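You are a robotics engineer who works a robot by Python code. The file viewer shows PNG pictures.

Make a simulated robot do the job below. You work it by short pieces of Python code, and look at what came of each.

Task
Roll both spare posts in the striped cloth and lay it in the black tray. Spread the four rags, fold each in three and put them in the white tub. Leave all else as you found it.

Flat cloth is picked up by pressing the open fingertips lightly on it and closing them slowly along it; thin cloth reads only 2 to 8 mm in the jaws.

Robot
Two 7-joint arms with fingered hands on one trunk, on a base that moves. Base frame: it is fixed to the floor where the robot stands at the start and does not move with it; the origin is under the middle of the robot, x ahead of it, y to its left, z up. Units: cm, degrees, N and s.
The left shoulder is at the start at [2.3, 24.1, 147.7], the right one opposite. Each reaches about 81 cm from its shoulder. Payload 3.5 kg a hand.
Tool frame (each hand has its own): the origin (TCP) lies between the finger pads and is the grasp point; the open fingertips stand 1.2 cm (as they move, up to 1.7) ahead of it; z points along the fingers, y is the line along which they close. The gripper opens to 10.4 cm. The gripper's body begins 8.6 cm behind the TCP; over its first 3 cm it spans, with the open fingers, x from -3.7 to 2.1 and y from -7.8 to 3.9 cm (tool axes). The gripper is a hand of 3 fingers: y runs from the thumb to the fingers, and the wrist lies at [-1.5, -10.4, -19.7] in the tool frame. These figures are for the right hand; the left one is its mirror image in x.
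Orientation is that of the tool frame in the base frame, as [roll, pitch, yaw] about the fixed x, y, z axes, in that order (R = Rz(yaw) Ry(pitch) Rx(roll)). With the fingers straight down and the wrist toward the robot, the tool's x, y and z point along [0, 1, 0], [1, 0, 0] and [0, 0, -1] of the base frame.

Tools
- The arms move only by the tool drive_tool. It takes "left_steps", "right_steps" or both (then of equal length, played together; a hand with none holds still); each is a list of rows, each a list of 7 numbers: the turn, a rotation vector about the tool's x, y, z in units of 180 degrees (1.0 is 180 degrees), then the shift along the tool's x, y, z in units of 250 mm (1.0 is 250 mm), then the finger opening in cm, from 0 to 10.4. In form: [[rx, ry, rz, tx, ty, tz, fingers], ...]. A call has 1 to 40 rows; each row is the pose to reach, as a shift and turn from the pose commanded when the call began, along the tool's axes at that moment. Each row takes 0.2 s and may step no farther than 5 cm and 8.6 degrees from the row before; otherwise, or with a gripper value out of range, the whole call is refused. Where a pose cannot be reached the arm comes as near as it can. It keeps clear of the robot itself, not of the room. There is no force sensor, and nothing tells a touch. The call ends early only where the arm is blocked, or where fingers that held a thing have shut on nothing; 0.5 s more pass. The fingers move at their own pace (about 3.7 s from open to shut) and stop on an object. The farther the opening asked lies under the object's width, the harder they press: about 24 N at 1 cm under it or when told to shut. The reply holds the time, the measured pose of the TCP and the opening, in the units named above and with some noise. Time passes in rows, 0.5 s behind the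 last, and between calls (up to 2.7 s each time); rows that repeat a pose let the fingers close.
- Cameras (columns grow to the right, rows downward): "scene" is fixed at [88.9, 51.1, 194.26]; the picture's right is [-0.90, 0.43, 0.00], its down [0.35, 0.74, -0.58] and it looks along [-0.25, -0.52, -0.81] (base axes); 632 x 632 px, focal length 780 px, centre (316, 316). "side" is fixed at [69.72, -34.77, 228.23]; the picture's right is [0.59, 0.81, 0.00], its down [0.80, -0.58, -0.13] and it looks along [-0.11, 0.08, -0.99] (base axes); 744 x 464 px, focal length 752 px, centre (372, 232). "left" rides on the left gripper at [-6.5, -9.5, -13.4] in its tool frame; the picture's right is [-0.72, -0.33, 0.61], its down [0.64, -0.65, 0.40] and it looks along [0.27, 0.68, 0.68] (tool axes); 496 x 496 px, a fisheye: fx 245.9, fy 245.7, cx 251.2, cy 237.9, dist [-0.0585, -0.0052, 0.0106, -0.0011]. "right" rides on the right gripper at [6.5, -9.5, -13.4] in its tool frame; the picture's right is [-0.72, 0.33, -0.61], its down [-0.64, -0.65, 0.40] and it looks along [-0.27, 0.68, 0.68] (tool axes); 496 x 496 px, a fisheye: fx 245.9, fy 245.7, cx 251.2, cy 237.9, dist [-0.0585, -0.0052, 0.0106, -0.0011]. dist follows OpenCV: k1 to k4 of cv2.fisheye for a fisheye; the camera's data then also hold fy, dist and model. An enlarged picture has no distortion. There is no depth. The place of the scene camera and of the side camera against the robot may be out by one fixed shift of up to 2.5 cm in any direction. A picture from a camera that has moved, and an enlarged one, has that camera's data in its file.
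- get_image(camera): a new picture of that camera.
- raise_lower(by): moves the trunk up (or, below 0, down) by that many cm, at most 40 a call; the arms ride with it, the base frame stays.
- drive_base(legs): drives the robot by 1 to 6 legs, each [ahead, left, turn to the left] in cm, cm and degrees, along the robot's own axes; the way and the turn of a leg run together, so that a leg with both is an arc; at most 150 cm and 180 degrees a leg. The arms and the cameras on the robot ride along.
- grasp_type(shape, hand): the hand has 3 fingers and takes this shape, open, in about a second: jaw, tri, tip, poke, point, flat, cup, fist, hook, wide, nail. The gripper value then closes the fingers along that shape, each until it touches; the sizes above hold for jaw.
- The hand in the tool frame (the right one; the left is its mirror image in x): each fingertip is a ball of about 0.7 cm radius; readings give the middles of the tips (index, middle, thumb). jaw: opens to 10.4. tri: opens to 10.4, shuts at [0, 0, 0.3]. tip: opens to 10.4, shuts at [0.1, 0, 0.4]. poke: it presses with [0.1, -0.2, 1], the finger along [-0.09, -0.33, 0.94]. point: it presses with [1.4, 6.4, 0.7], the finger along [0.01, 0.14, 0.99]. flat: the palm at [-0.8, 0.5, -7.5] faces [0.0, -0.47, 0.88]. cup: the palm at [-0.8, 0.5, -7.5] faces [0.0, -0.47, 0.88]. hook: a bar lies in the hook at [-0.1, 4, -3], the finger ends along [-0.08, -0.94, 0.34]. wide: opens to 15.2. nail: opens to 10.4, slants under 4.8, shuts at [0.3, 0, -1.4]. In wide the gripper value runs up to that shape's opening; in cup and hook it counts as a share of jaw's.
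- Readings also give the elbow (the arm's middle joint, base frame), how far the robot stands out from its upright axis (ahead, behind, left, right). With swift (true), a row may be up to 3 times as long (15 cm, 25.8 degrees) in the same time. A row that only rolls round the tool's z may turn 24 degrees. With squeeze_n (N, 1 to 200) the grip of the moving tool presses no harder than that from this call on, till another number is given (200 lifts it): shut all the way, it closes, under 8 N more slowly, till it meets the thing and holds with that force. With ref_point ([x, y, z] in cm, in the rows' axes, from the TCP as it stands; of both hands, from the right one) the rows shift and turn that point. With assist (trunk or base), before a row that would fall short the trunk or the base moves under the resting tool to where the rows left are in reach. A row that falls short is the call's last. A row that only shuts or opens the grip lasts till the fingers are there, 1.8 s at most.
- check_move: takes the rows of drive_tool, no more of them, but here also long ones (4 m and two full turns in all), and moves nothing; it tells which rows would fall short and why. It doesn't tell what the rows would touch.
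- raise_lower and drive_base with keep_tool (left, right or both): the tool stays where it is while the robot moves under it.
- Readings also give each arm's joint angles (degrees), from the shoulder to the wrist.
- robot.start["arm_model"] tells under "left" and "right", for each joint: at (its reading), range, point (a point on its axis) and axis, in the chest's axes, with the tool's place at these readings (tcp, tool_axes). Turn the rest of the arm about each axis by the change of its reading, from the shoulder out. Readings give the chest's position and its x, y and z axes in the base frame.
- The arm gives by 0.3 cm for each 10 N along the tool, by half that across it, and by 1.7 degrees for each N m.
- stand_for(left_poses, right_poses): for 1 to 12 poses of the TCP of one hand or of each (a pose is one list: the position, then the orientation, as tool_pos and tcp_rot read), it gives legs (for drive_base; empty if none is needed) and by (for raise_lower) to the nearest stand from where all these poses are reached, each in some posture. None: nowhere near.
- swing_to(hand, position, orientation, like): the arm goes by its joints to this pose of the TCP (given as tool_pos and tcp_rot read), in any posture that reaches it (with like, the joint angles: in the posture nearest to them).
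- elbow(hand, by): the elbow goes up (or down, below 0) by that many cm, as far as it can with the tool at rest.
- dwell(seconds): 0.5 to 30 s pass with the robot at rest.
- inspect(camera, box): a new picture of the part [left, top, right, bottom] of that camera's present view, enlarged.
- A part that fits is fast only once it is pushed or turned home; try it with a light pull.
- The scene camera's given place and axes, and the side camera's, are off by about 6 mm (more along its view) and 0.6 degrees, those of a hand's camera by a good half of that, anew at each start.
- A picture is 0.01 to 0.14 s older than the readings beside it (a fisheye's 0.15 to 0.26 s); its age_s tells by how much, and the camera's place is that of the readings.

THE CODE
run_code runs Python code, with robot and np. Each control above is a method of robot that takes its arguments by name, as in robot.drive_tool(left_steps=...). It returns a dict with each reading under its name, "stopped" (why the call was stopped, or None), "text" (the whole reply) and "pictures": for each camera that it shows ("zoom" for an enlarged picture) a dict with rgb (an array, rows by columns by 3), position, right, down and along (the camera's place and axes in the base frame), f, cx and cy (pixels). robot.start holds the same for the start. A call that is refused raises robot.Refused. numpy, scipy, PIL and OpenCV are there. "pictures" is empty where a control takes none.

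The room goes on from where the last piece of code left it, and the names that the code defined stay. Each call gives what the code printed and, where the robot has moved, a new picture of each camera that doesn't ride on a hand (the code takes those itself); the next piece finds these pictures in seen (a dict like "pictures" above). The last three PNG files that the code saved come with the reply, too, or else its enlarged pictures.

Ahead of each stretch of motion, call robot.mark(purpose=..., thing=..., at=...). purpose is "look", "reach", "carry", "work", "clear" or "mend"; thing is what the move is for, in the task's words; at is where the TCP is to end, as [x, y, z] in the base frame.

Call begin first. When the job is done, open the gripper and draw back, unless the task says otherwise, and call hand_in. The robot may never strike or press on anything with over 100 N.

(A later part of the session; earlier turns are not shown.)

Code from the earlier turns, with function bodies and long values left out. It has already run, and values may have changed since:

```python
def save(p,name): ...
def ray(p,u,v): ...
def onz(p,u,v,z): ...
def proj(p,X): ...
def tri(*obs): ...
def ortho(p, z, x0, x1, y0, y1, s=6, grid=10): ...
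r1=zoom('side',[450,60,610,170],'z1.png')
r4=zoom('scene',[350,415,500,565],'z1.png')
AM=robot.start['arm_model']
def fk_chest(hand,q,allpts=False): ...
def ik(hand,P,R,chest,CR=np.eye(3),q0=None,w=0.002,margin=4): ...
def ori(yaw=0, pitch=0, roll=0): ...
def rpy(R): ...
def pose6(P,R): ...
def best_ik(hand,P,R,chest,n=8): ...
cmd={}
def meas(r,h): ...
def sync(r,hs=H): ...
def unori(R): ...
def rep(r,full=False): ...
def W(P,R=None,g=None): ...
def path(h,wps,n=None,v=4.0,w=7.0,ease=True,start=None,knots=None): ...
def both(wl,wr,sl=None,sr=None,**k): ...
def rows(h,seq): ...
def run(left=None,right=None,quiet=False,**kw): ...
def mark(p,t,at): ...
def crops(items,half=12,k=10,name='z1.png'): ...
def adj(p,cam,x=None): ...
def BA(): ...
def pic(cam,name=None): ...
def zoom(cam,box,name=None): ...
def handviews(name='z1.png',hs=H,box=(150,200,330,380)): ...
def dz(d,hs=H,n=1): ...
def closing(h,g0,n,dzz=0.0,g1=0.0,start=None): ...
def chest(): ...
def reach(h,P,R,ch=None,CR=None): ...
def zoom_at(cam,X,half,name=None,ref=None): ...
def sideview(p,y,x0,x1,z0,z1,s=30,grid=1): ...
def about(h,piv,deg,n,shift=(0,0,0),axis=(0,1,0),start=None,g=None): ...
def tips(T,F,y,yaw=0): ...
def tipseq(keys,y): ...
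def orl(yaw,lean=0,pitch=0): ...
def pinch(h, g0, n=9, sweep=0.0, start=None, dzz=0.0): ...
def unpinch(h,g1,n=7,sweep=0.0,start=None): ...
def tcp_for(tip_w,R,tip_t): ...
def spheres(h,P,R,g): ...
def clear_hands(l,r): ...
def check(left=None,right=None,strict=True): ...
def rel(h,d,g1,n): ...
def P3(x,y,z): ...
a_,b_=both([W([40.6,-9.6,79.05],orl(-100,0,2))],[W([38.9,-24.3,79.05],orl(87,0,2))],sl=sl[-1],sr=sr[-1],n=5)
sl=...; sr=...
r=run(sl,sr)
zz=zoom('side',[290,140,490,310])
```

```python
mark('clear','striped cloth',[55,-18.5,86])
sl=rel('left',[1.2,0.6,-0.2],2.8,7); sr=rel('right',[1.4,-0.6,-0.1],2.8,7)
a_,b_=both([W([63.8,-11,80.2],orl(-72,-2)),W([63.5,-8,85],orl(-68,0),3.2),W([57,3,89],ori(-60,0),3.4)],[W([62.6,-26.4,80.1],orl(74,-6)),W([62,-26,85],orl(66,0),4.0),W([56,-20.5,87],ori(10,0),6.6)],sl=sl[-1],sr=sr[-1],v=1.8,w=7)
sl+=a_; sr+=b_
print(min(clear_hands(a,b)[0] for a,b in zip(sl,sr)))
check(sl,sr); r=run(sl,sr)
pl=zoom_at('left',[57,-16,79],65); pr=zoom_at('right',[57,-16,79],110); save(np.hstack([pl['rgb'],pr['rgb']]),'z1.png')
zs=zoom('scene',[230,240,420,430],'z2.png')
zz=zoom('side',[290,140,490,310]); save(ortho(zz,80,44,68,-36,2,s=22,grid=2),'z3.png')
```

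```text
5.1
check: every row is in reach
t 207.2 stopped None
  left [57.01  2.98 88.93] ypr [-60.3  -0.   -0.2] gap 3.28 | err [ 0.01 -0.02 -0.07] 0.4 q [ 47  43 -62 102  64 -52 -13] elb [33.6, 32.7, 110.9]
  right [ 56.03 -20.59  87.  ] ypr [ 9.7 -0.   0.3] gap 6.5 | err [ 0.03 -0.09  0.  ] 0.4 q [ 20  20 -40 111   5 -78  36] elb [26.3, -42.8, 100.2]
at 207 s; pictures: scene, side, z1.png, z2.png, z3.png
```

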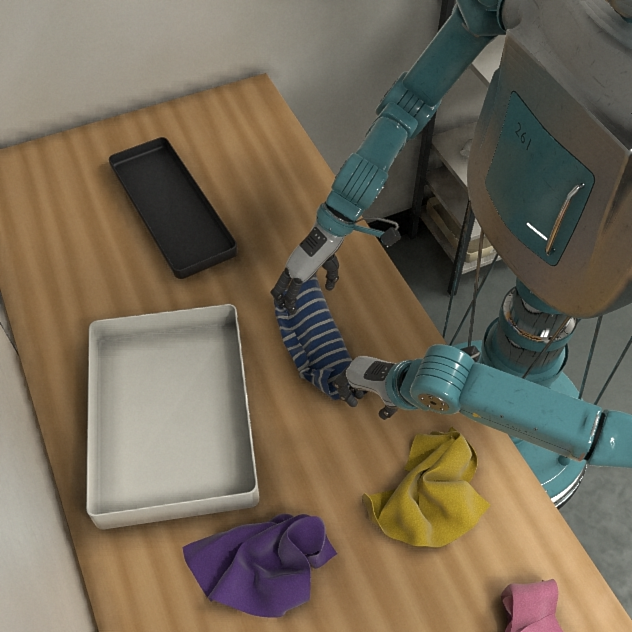

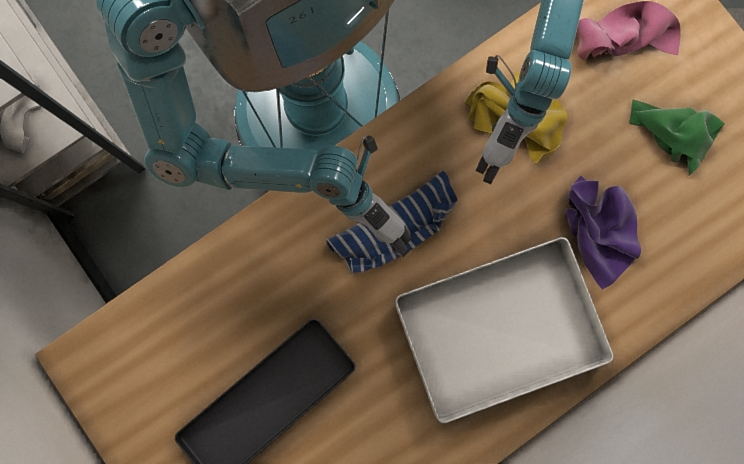

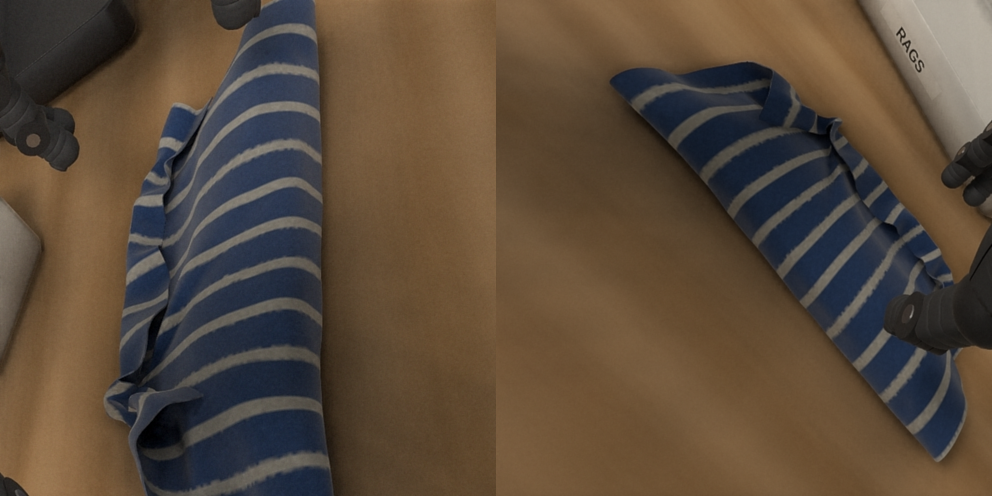

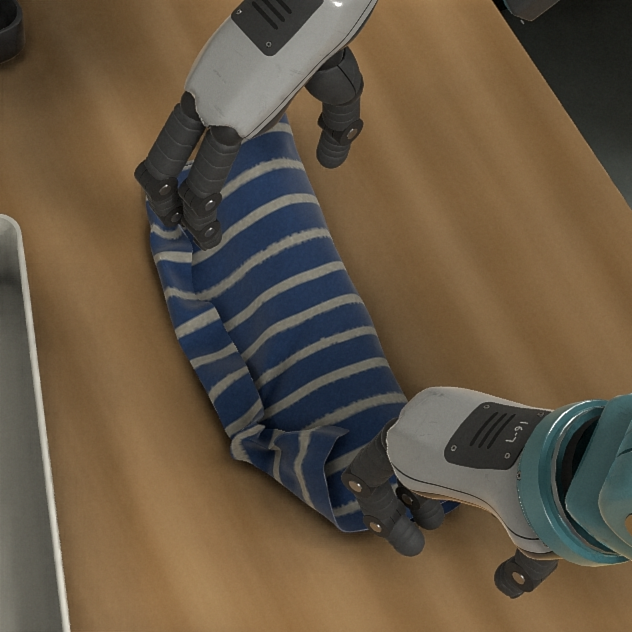

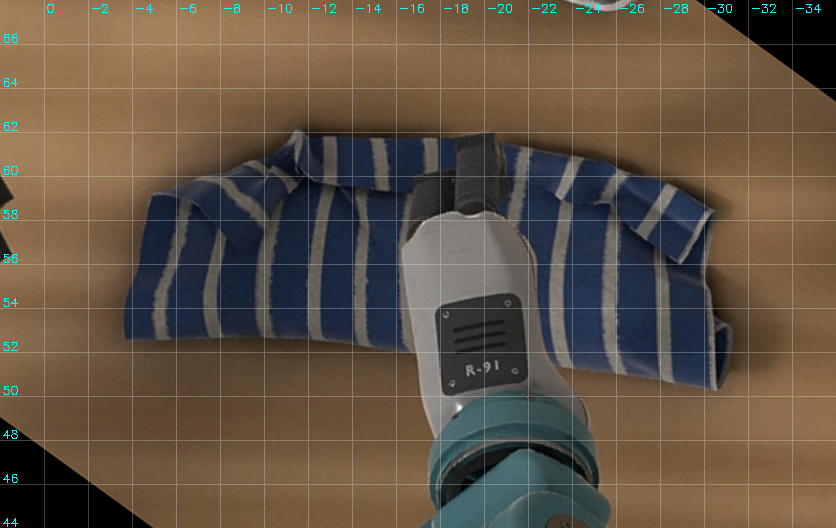

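```python
zt=zoom('side',[160,300,380,464]); zt2=zoom('scene',[90,120,260,290])
save(np.vstack([ortho(zt,81.6,56,82,-82,-36,s=18,grid=2),ortho(zt2,81.6,56,82,-82,-36,s=18,grid=2)]),'z3.png')
RP=ori(-7.3,0)
mark('reach','striped cloth with posts',[54.2,-18.1,79.9])
s=path('right',[W([54.5,-18.5,83.5],RP,6.2),W([54.25,-18.1,79.9],None,6.0)],v=1.3)
s+=closing('right',6.0,7,g1=2.4,start=s[-1])
check(right=s)
r=run(right=s,squeeze_n=16); print(r['right_fingertips'])
pl=zoom_at('left',[57,-16,79],65,'z1.png'); zs=zoom('scene',[230,240,420,430],'z2.png')
```

```text
check: every row is in reach
t 211.4 stopped None
  left [57.03  2.98 88.95] ypr [-60.3  -0.   -0.2] gap 3.28 | err [ 0.03 -0.02 -0.05] 0.4 q [ 47  43 -62 101  64 -52 -13] elb [33.6, 32.7, 110.9]
  right [ 54.22 -18.16  79.85] ypr [-7.3 -0.  -0. ] gap 3.88 | err [-0.03 -0.06 -0.05] 0.0 q [ 14  11 -45  99 -15 -76  55] elb [23.8, -38.0, 98.4]
[[0.59, 2.78, 0.42], [-1.11, 2.85, 0.36], [0.04, -2.53, 0.35]]
at 211 s; pictures: scene, side, z3.png, z1.png, z2.png
```

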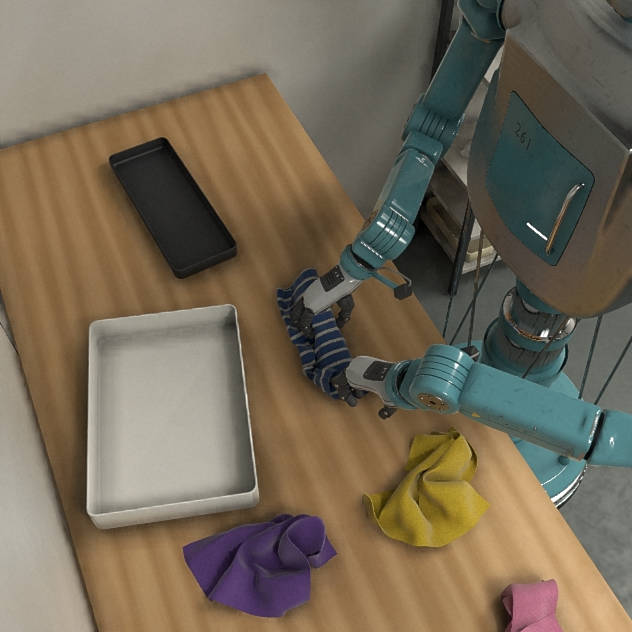

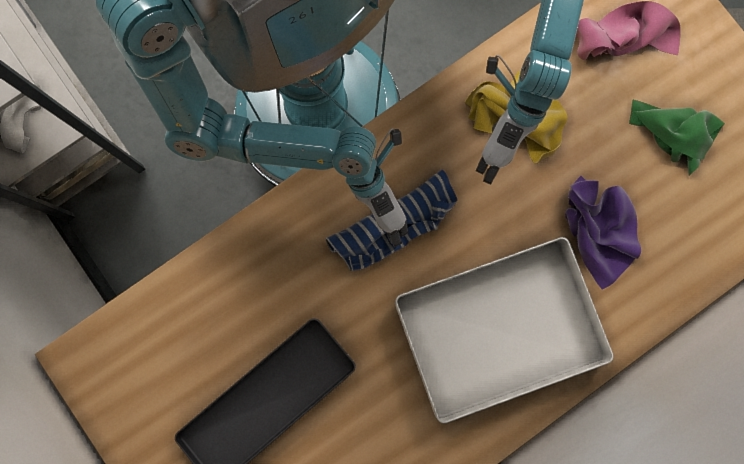

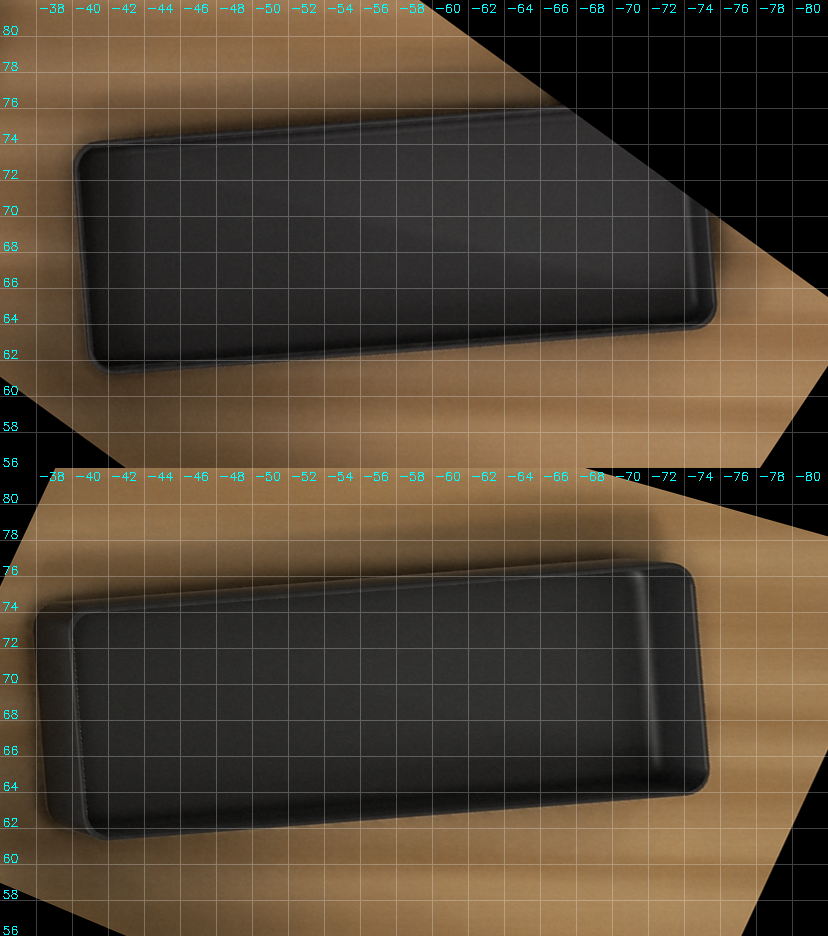

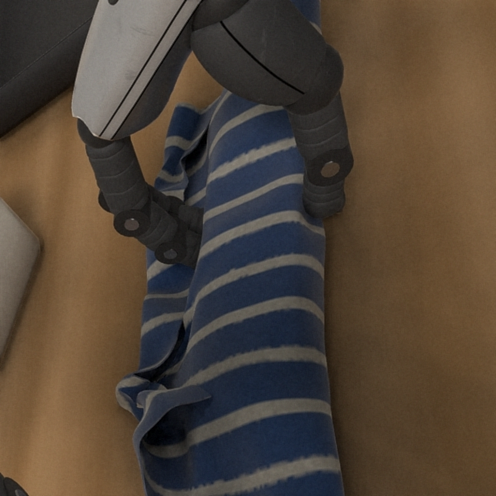

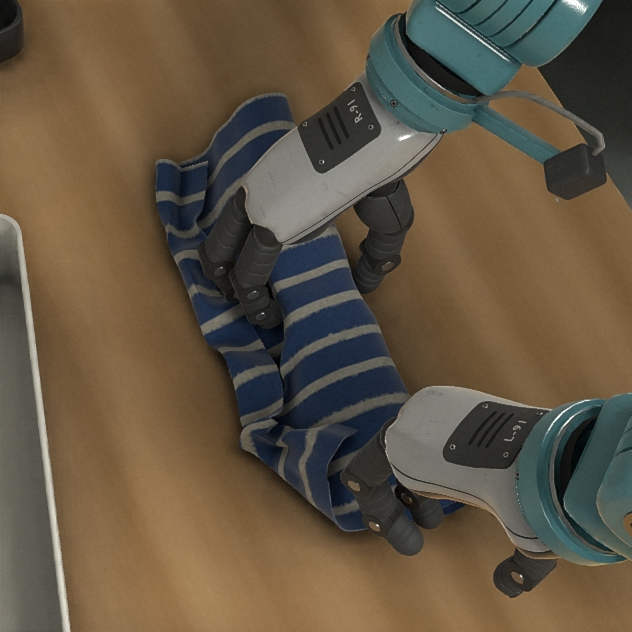

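```python
s1=path('right',[W([54.2,-18.6,84.5]),W([54.8,-32,87.8],ori(-3,3)),W([56.5,-59.2,86.6],ori(4.3,6))],v=2.6)
for pp in (4,8,12):
    s2=path('right',[W([64,-58.8,85.4],ori(4.3,pp)),W([68,-58.5,83.5]),W([70,-58.4,80.5])],v=1.3,start=s1[-1]); check(right=s1+s2,strict=False)
mark('carry','striped cloth with posts',[70,-58.4,80.4])
r=run(right=s1)
pr=pic('right','z1.png'); zs=zoom_at('scene',[58,-59,84],85,'z2.png'); pl=zoom_at('left',[58,-59,84],28,'z3.png')
```

```text
check: every row is in reach
check: every row is in reach
check: every row is in reach
t 215.5 stopped None
  left [57.03  2.97 88.95] ypr [-60.3  -0.   -0.2] gap 3.28 | err [ 0.03 -0.03 -0.05] 0.4 q [ 47  43 -62 102  64 -52 -13] elb [33.6, 32.7, 110.9]
  right [ 56.51 -59.26  86.59] ypr [ 4.   5.9 -0.1] gap 3.84 | err [ 0.01 -0.06 -0.01] 0.3 q [  2  71 -21  90  63 -25   8] elb [18.7, -62.3, 116.61]
at 216 s; pictures: scene, side, z1.png, z2.png, z3.png
```

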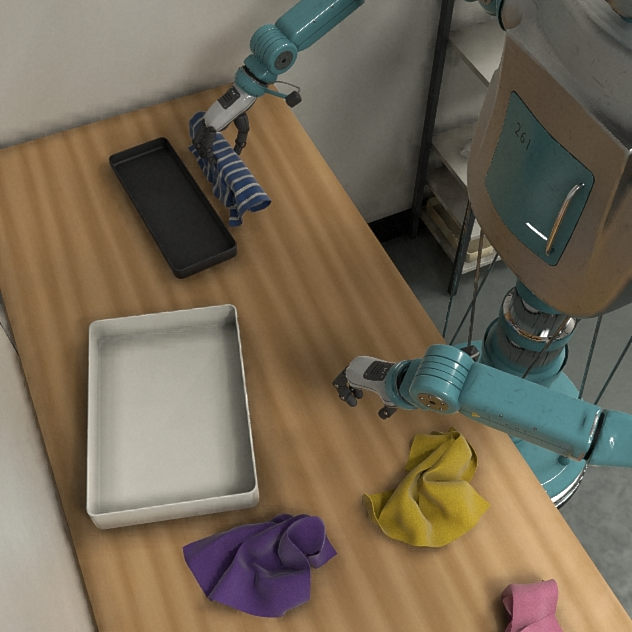

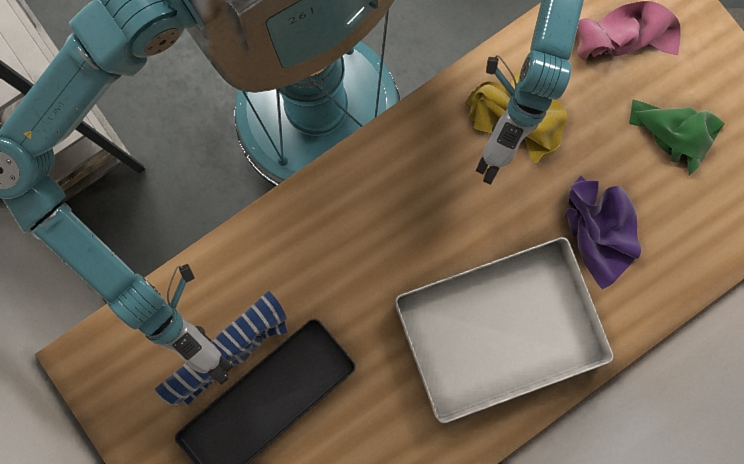

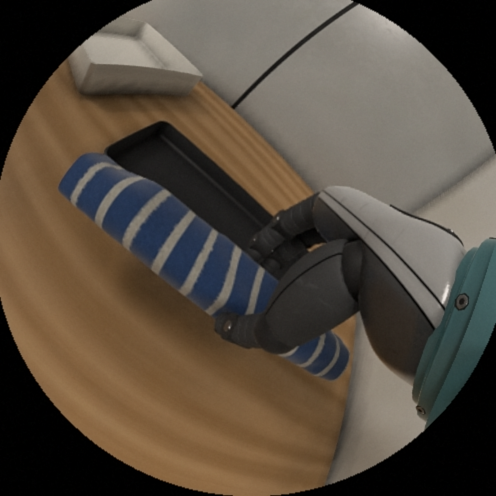

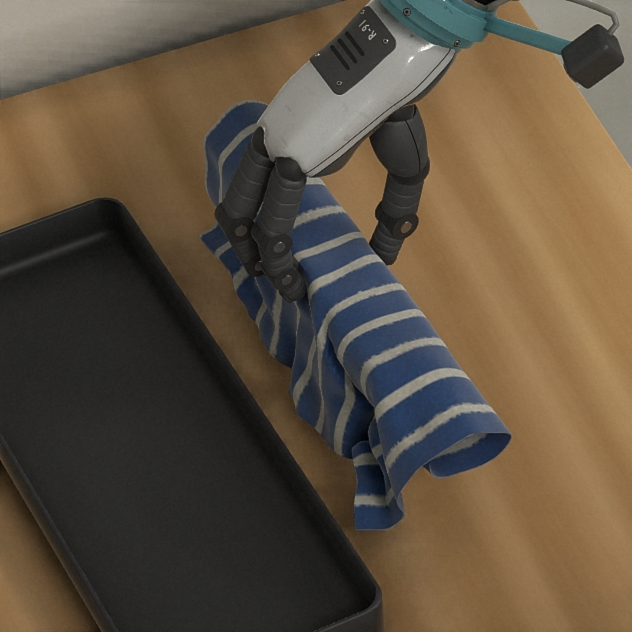

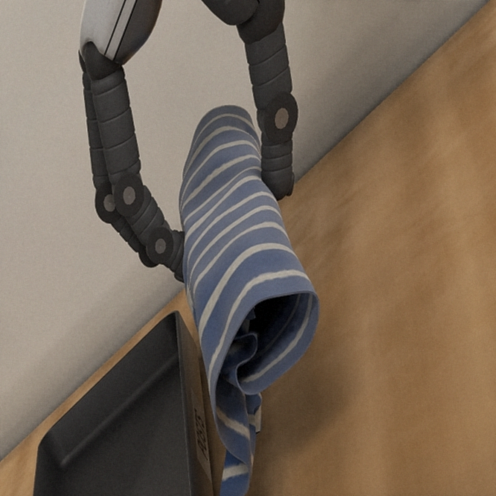

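```python
pl=zoom_at('left',[58,-50,83],36)
save(sideview(pl,-46,48,70,76,94),'z1.png')
zz=zoom_at('side',[58,-58,84],62,'z2.png')
print('corner',[onz(zs,355,528,z) for z in (79,80,81)])
print('mid',[onz(zs,283,366,z) for z in (79,80,81)])
```

```text
corner [array([ 60.35, -48.39,  79.  ]), array([ 60.6 , -47.52,  80.  ]), array([ 60.85, -46.65,  81.  ])]
mid [array([ 59.56, -61.13,  79.  ]), array([ 59.82, -60.15,  80.  ]), array([ 60.08, -59.16,  81.  ])]
at 216 s; pictures: z1.png, z2.png
```

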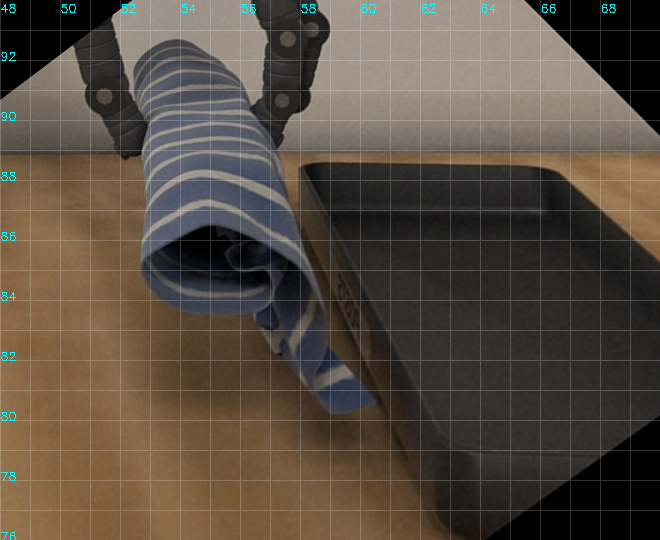

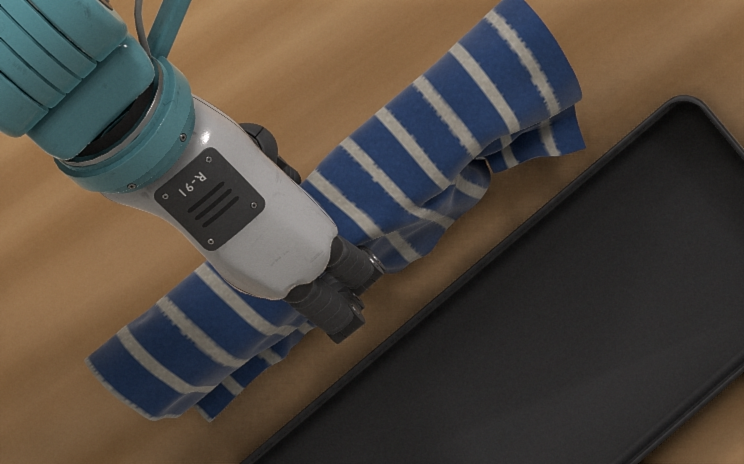

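```python
s2=path('right',[W([60.5,-58.9,85.2],ori(4.3,4)),W([65.5,-58.6,85.0]),W([67.5,-58.5,84.2],ori(4.3,2)),W([69.1,-58.4,82.2]),W([70,-58.3,80.45],ori(4.3,2))],v=1.0)
check(right=s2)
r=run(right=s2)
pr=pic('right','z1.png'); zs=zoom_at('scene',[69,-58,80],85,'z2.png'); zz=zoom('side',[160,300,380,464],'z3.png')
```

```text
check: every row is in reach
t 219.9 stopped None
  left [57.03  2.97 88.95] ypr [-60.3  -0.   -0.2] gap 3.28 | err [ 0.03 -0.03 -0.05] 0.4 q [ 47  43 -62 102  64 -52 -13] elb [33.6, 32.7, 110.9]
  right [ 70.06 -58.29  80.46] ypr [4.4 2.2 0. ] gap 3.82 | err [0.06 0.01 0.01] 0.2 q [ 46  37 -30  33  72 -37 -36] elb [35.0, -51.0, 110.3]
at 220 s; pictures: scene, side, z1.png, z2.png, z3.png
```

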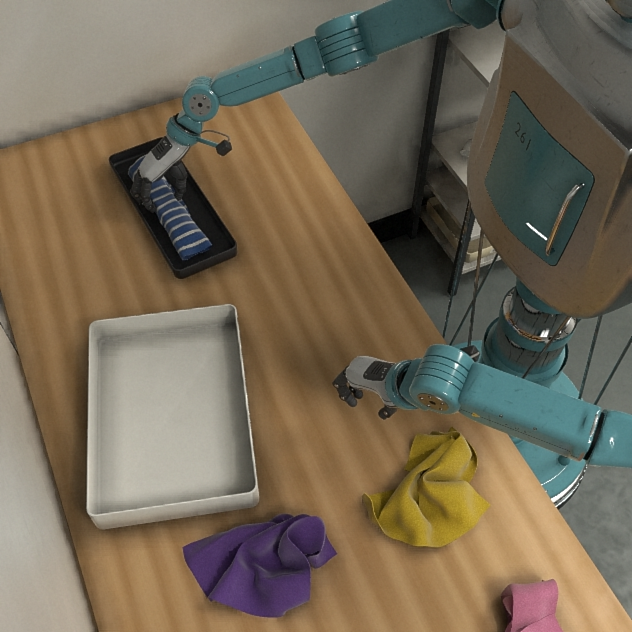

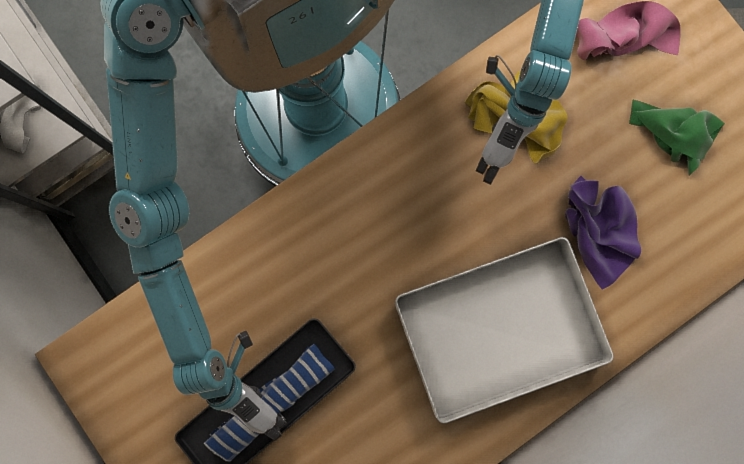

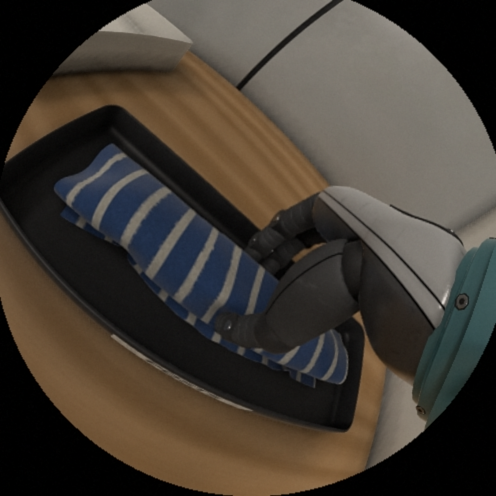

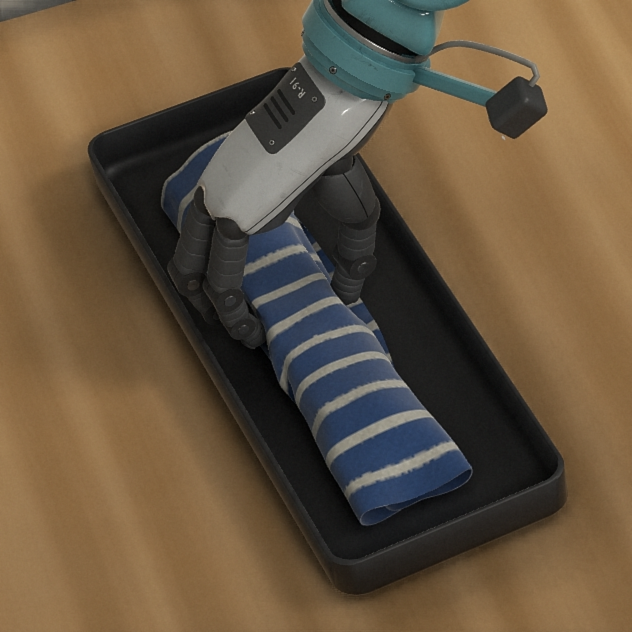

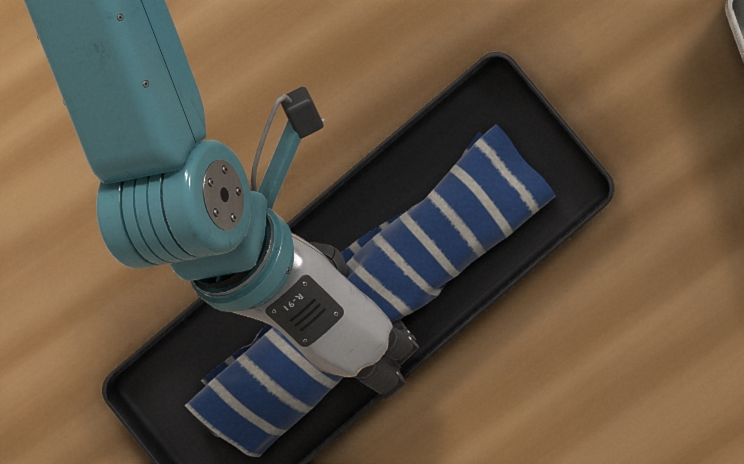

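```python
mark('clear','striped cloth with posts',[54,-38,95])
P,R,g=cmd['right']
s=[(P+[0,0,-0.2],R,g)]+[(P+[-0.1*i,0,-0.2],R,gg) for i,gg in enumerate((4.0,4.5,4.9,4.9))]
s+=path('right',[W([69.2,-58.3,84.5]),W([62,-50,91],ori(15,2),4.4),W([54,-38,95],ori(25,0),4.0)],v=3,start=s[-1])
check(right=s); r=run(right=s)
zs=zoom_at('scene',[69,-58,80],80,'z2.png'); pl=pic('left','z1.png'); pr=zoom_at('right',[69,-58,80],70,'z3.png')
```

```text
check: every row is in reach
t 223.8 stopped None
  left [57.03  2.97 88.96] ypr [-60.3  -0.   -0.2] gap 3.28 | err [ 0.03 -0.03 -0.04] 0.4 q [ 47  43 -62 101  64 -52 -13] elb [33.6, 32.7, 110.9]
  right [ 53.99 -38.06  94.98] ypr [25.  -0.  -0.1] gap 4.03 | err [-0.01 -0.06 -0.02] 0.1 q [ 21  65 -31 123  50 -58  21] elb [22.9, -60.8, 114.7]
at 224 s; pictures: scene, side, z2.png, z1.png, z3.png
```

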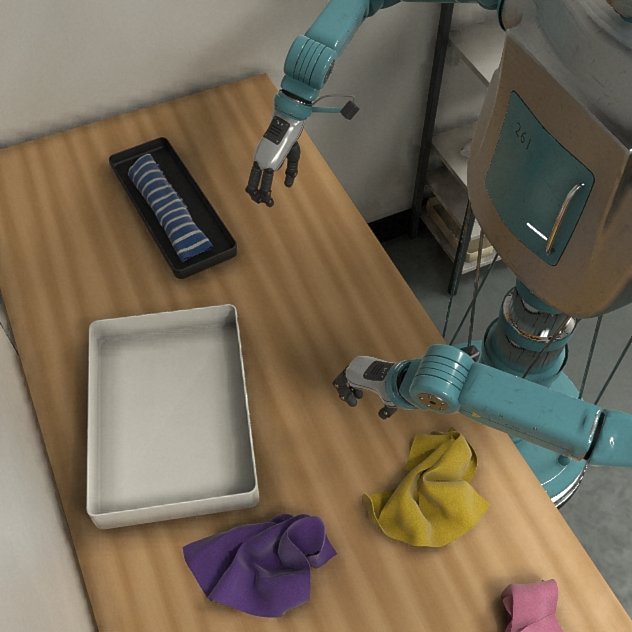

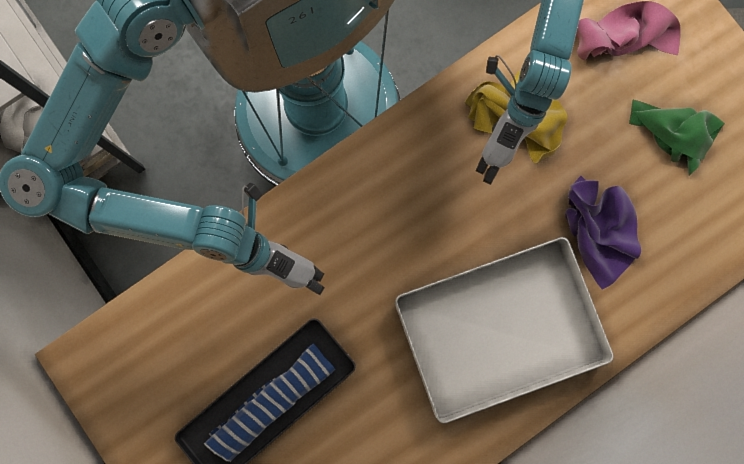

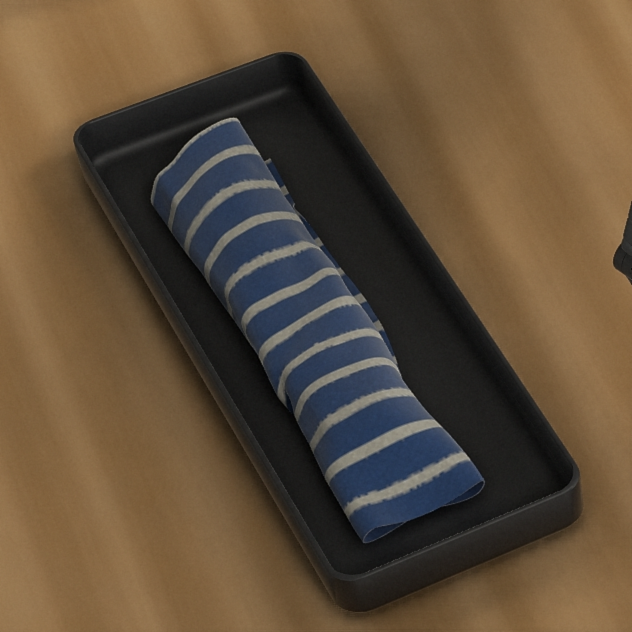

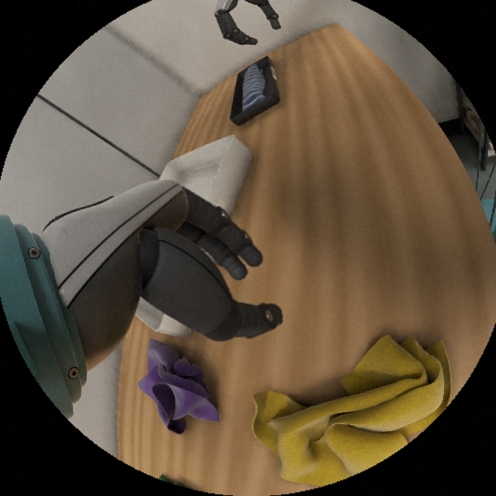

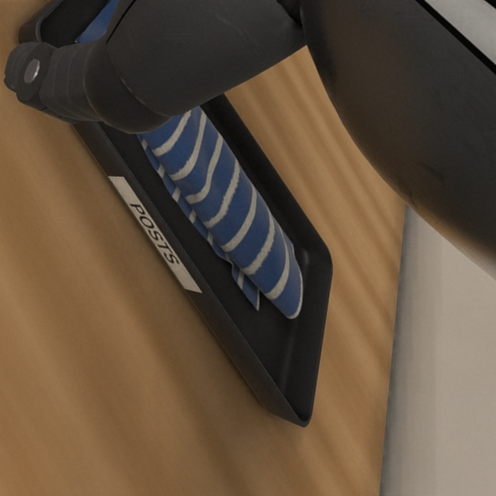

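```python
r1c=adj(r1,'side'); r4c=adj(r4,'scene')
save(np.hstack([ortho(r1c,79,38,66,2,28,s=24,grid=2),ortho(r4c,79,38,66,2,28,s=24,grid=2)]),'z1.png')
for n,a,b in (('Y1',(325,45),(592,378)),('Y2',(393,438),(50,347)),('Y3',(263,323),(229,231)),('Y4',(96,180),(428,47))):
    print(n,tri((r1c,*a),(r4c,*b)))
y1=zoom_at('left',[46,9,79],62,'z2.png'); y2=zoom_at('right',[50,12,79],32,'z3.png')
```

```text
Y1 (array([44.89, 21.65, 78.62]), [0.0, 0.0])
Y2 (array([62.34, 12.3 , 78.97]), [0.04, 0.04])
Y3 (array([54.09, 10.87, 78.44]), [0.04, 0.04])
Y4 (array([44.03,  8.1 , 80.26]), [0.03, 0.03])
at 224 s; pictures: z1.png, z2.png, z3.png
```

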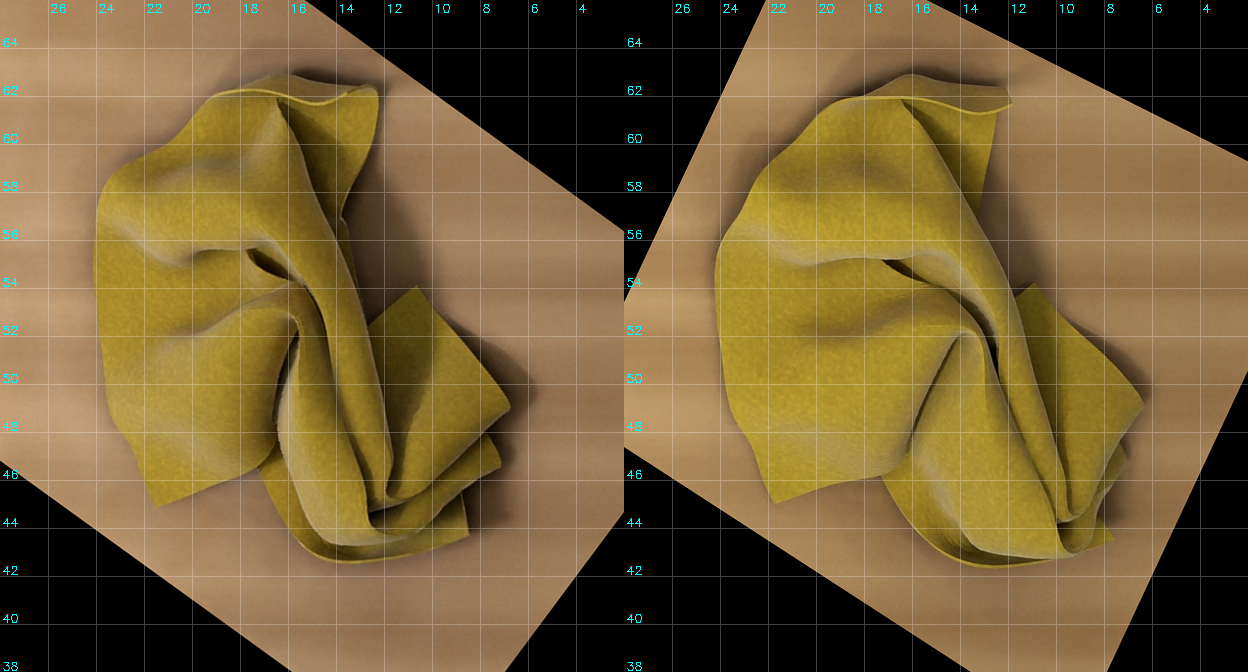

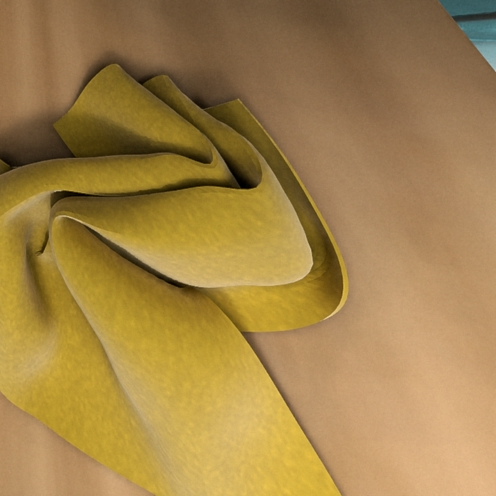

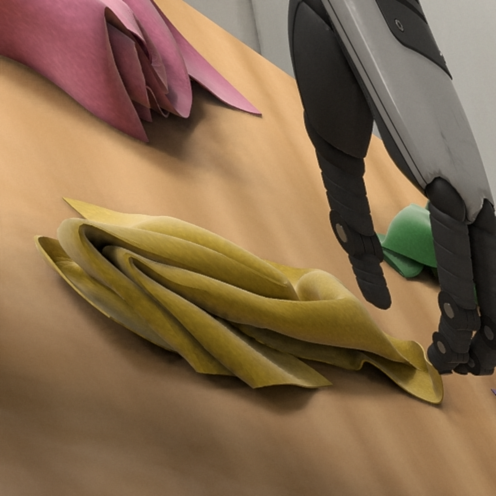

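```python
import inspect as _i
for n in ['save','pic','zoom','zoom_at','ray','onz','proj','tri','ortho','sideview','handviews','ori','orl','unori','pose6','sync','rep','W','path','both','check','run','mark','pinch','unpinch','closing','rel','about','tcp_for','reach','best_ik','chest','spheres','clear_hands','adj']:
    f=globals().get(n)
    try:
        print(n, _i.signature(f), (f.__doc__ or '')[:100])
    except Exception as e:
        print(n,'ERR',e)
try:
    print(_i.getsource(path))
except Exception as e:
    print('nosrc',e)
ps=pic('side','side.png'); pc=pic('scene','scene.png')
print(cmd)
```

```text
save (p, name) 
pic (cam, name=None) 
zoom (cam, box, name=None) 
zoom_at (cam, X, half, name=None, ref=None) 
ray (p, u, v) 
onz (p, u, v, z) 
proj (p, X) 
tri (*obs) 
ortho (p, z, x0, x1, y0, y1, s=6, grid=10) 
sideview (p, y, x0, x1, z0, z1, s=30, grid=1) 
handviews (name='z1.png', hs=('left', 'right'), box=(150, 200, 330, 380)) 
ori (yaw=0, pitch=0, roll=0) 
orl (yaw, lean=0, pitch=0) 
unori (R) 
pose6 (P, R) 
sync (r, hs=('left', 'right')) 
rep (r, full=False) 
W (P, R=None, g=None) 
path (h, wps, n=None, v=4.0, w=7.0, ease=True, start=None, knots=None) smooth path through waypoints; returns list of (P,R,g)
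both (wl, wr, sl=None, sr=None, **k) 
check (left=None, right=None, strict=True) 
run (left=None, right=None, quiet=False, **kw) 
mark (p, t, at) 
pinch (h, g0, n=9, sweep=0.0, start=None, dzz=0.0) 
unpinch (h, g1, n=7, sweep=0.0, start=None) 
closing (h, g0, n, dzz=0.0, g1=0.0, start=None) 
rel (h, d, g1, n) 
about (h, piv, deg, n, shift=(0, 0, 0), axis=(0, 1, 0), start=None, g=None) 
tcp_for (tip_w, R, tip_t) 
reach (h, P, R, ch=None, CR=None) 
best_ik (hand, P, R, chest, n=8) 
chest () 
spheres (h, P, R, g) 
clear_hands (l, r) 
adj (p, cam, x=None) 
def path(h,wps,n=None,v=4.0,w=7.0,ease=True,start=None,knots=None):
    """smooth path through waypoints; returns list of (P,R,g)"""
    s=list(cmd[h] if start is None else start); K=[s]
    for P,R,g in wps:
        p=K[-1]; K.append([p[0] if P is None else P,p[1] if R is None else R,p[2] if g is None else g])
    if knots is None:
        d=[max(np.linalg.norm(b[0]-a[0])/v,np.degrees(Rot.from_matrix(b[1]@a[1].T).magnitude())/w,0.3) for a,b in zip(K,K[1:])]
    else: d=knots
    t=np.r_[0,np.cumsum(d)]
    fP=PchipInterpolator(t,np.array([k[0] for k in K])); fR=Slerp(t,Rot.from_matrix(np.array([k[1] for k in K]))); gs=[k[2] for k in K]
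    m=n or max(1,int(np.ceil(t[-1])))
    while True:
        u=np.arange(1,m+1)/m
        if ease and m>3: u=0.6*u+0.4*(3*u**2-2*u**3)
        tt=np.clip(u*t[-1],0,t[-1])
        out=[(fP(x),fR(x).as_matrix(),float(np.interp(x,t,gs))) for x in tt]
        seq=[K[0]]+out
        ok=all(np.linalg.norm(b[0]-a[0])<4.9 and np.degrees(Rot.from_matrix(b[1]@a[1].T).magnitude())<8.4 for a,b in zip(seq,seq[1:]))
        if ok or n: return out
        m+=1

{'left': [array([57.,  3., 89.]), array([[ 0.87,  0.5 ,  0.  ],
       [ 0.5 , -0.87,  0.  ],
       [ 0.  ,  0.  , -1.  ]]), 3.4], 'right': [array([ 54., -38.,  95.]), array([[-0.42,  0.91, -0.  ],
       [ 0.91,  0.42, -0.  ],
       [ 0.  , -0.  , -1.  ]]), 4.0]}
at 224 s; pictures: side.png, scene.png
```

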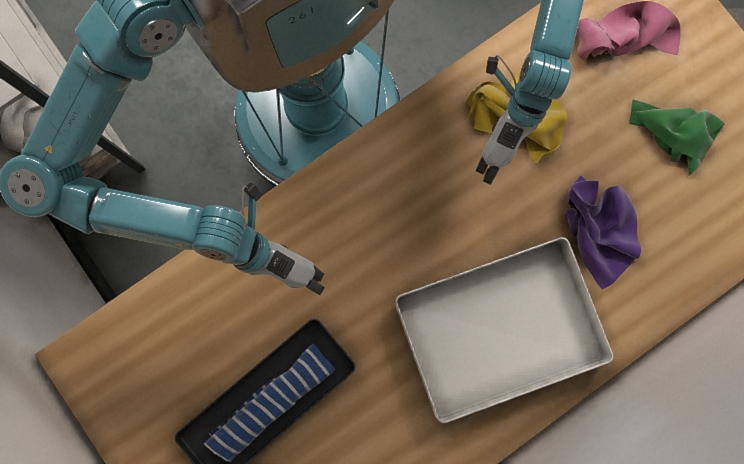

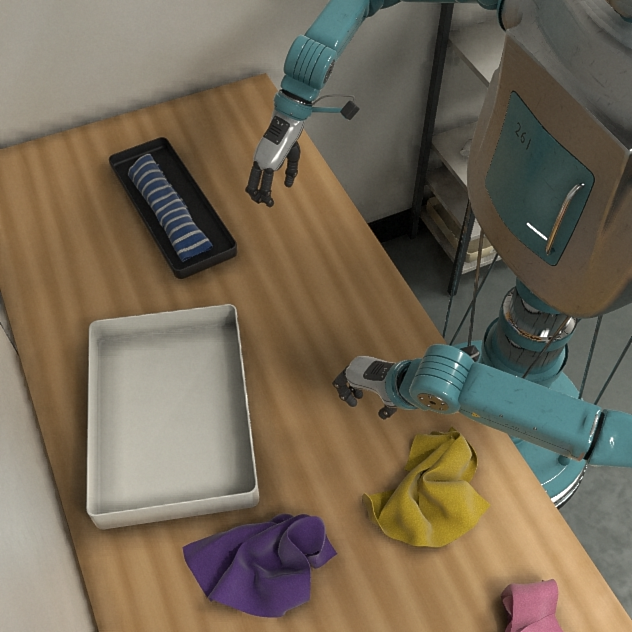

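```python
zs=zoom_at('scene',[52,15,79],85,'z1.png')
pl=pic('left','z2.png')
a=ortho(r1 if 'position' in r1 else r1,79,38,68,0,30,s=25,grid=5) 
try:
    a=ortho(adj(r1,'side'),79,38,68,0,30,s=25,grid=5)
except Exception as e: print(e)
b=ortho(zs,79,38,68,0,30,s=25,grid=5)
save(np.hstack([a,b]),'z3.png')
```

```text
at 224 s; pictures: z1.png, z2.png, z3.png
```

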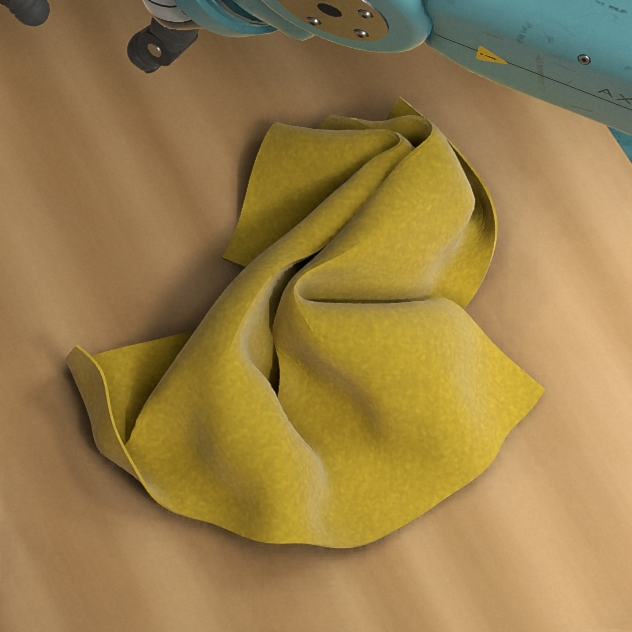

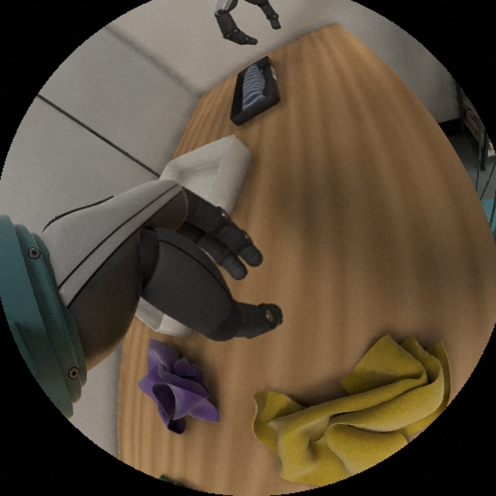

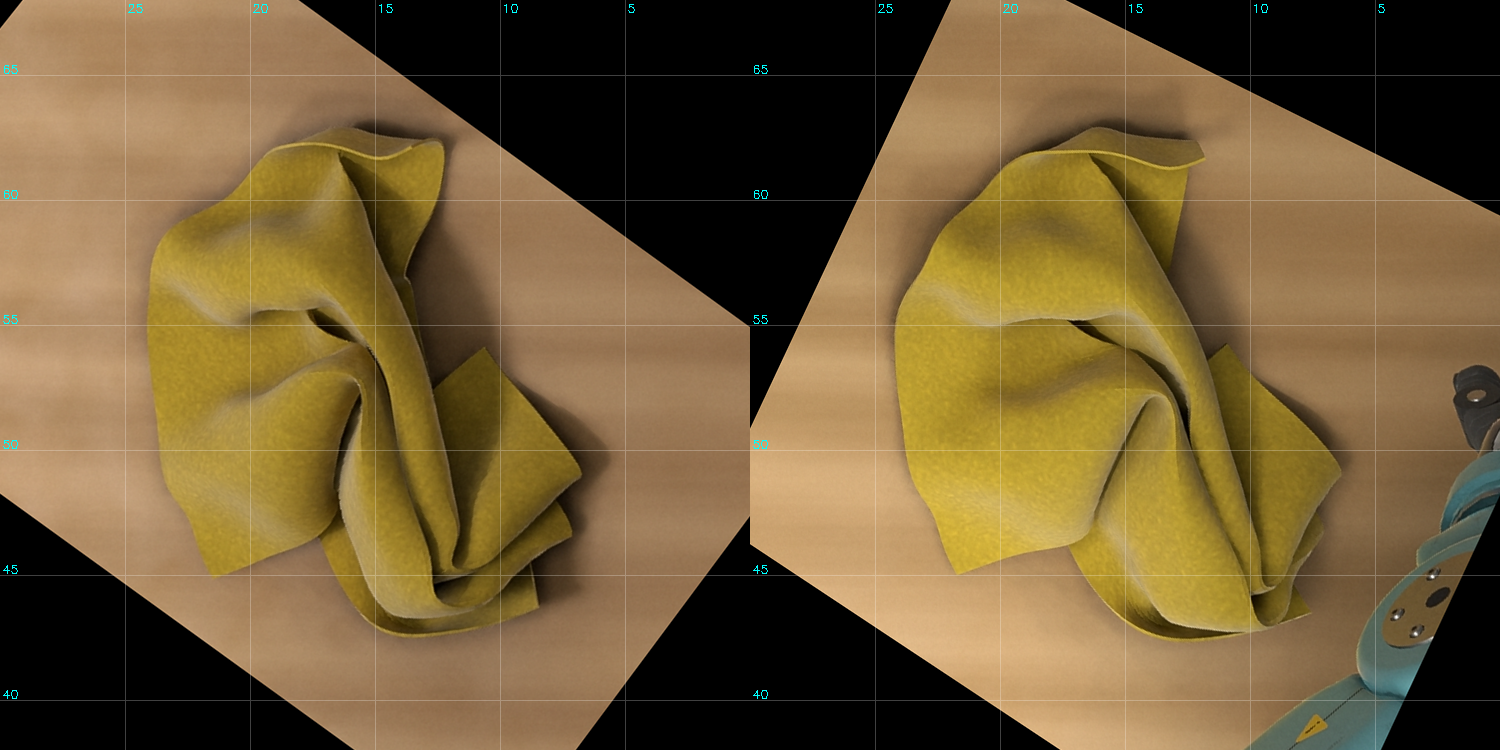

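```python
zl=zoom('left',[240,300,470,496],'z1.png')
zl2=zoom('left',[240,370,330,460],'z2.png')
zl3=zoom('left',[335,320,455,440],'z3.png')
```

```text
at 224 s; pictures: z1.png, z2.png, z3.png
```

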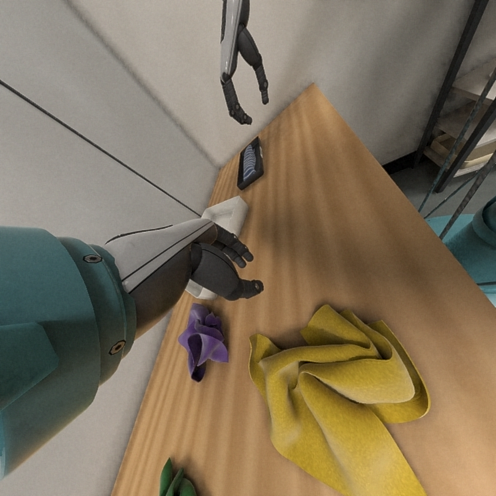

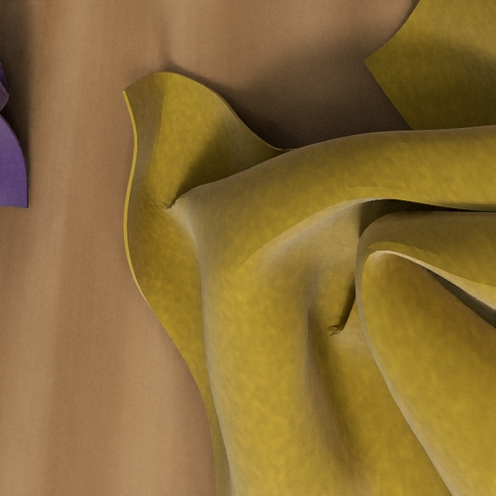

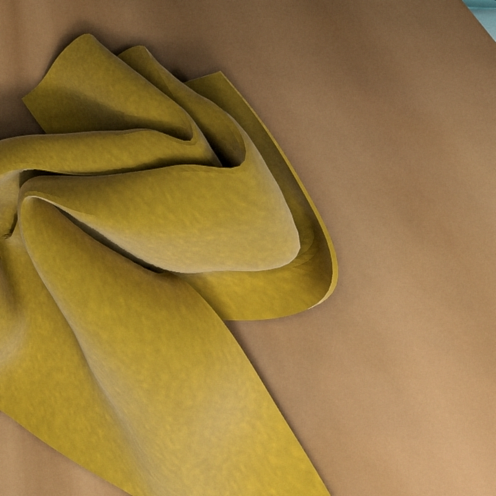

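```python
ps=pic('side')
zp=zoom_at('side',[80,15,80],62,ref=ps); zg=zoom_at('side',[72,40,80],52,ref=ps); zk=zoom_at('side',[52,44,80],52,ref=ps)
zp2=zoom_at('scene',[80,15,80],90)
save(np.hstack([ortho(zp,79,65,95,0,30,s=25,grid=5),ortho(zp2,79,65,95,0,30,s=25,grid=5)]),'z1.png')
save(np.hstack([ortho(zg,79,57,87,25,55,s=25,grid=5),ortho(zk,79,37,67,29,59,s=25,grid=5)]),'z2.png')
save(zp2,'z3.png')
print(AM['left']['range'])
```

```text
[[-66.0, 170.0], [-23.0, 147.0], [-147.0, 147.0], [2.0, 144.0], [-164.0, 164.0], [-115.0, 115.0], [-172.0, 172.0]]
at 224 s; pictures: z1.png, z2.png, z3.png
```

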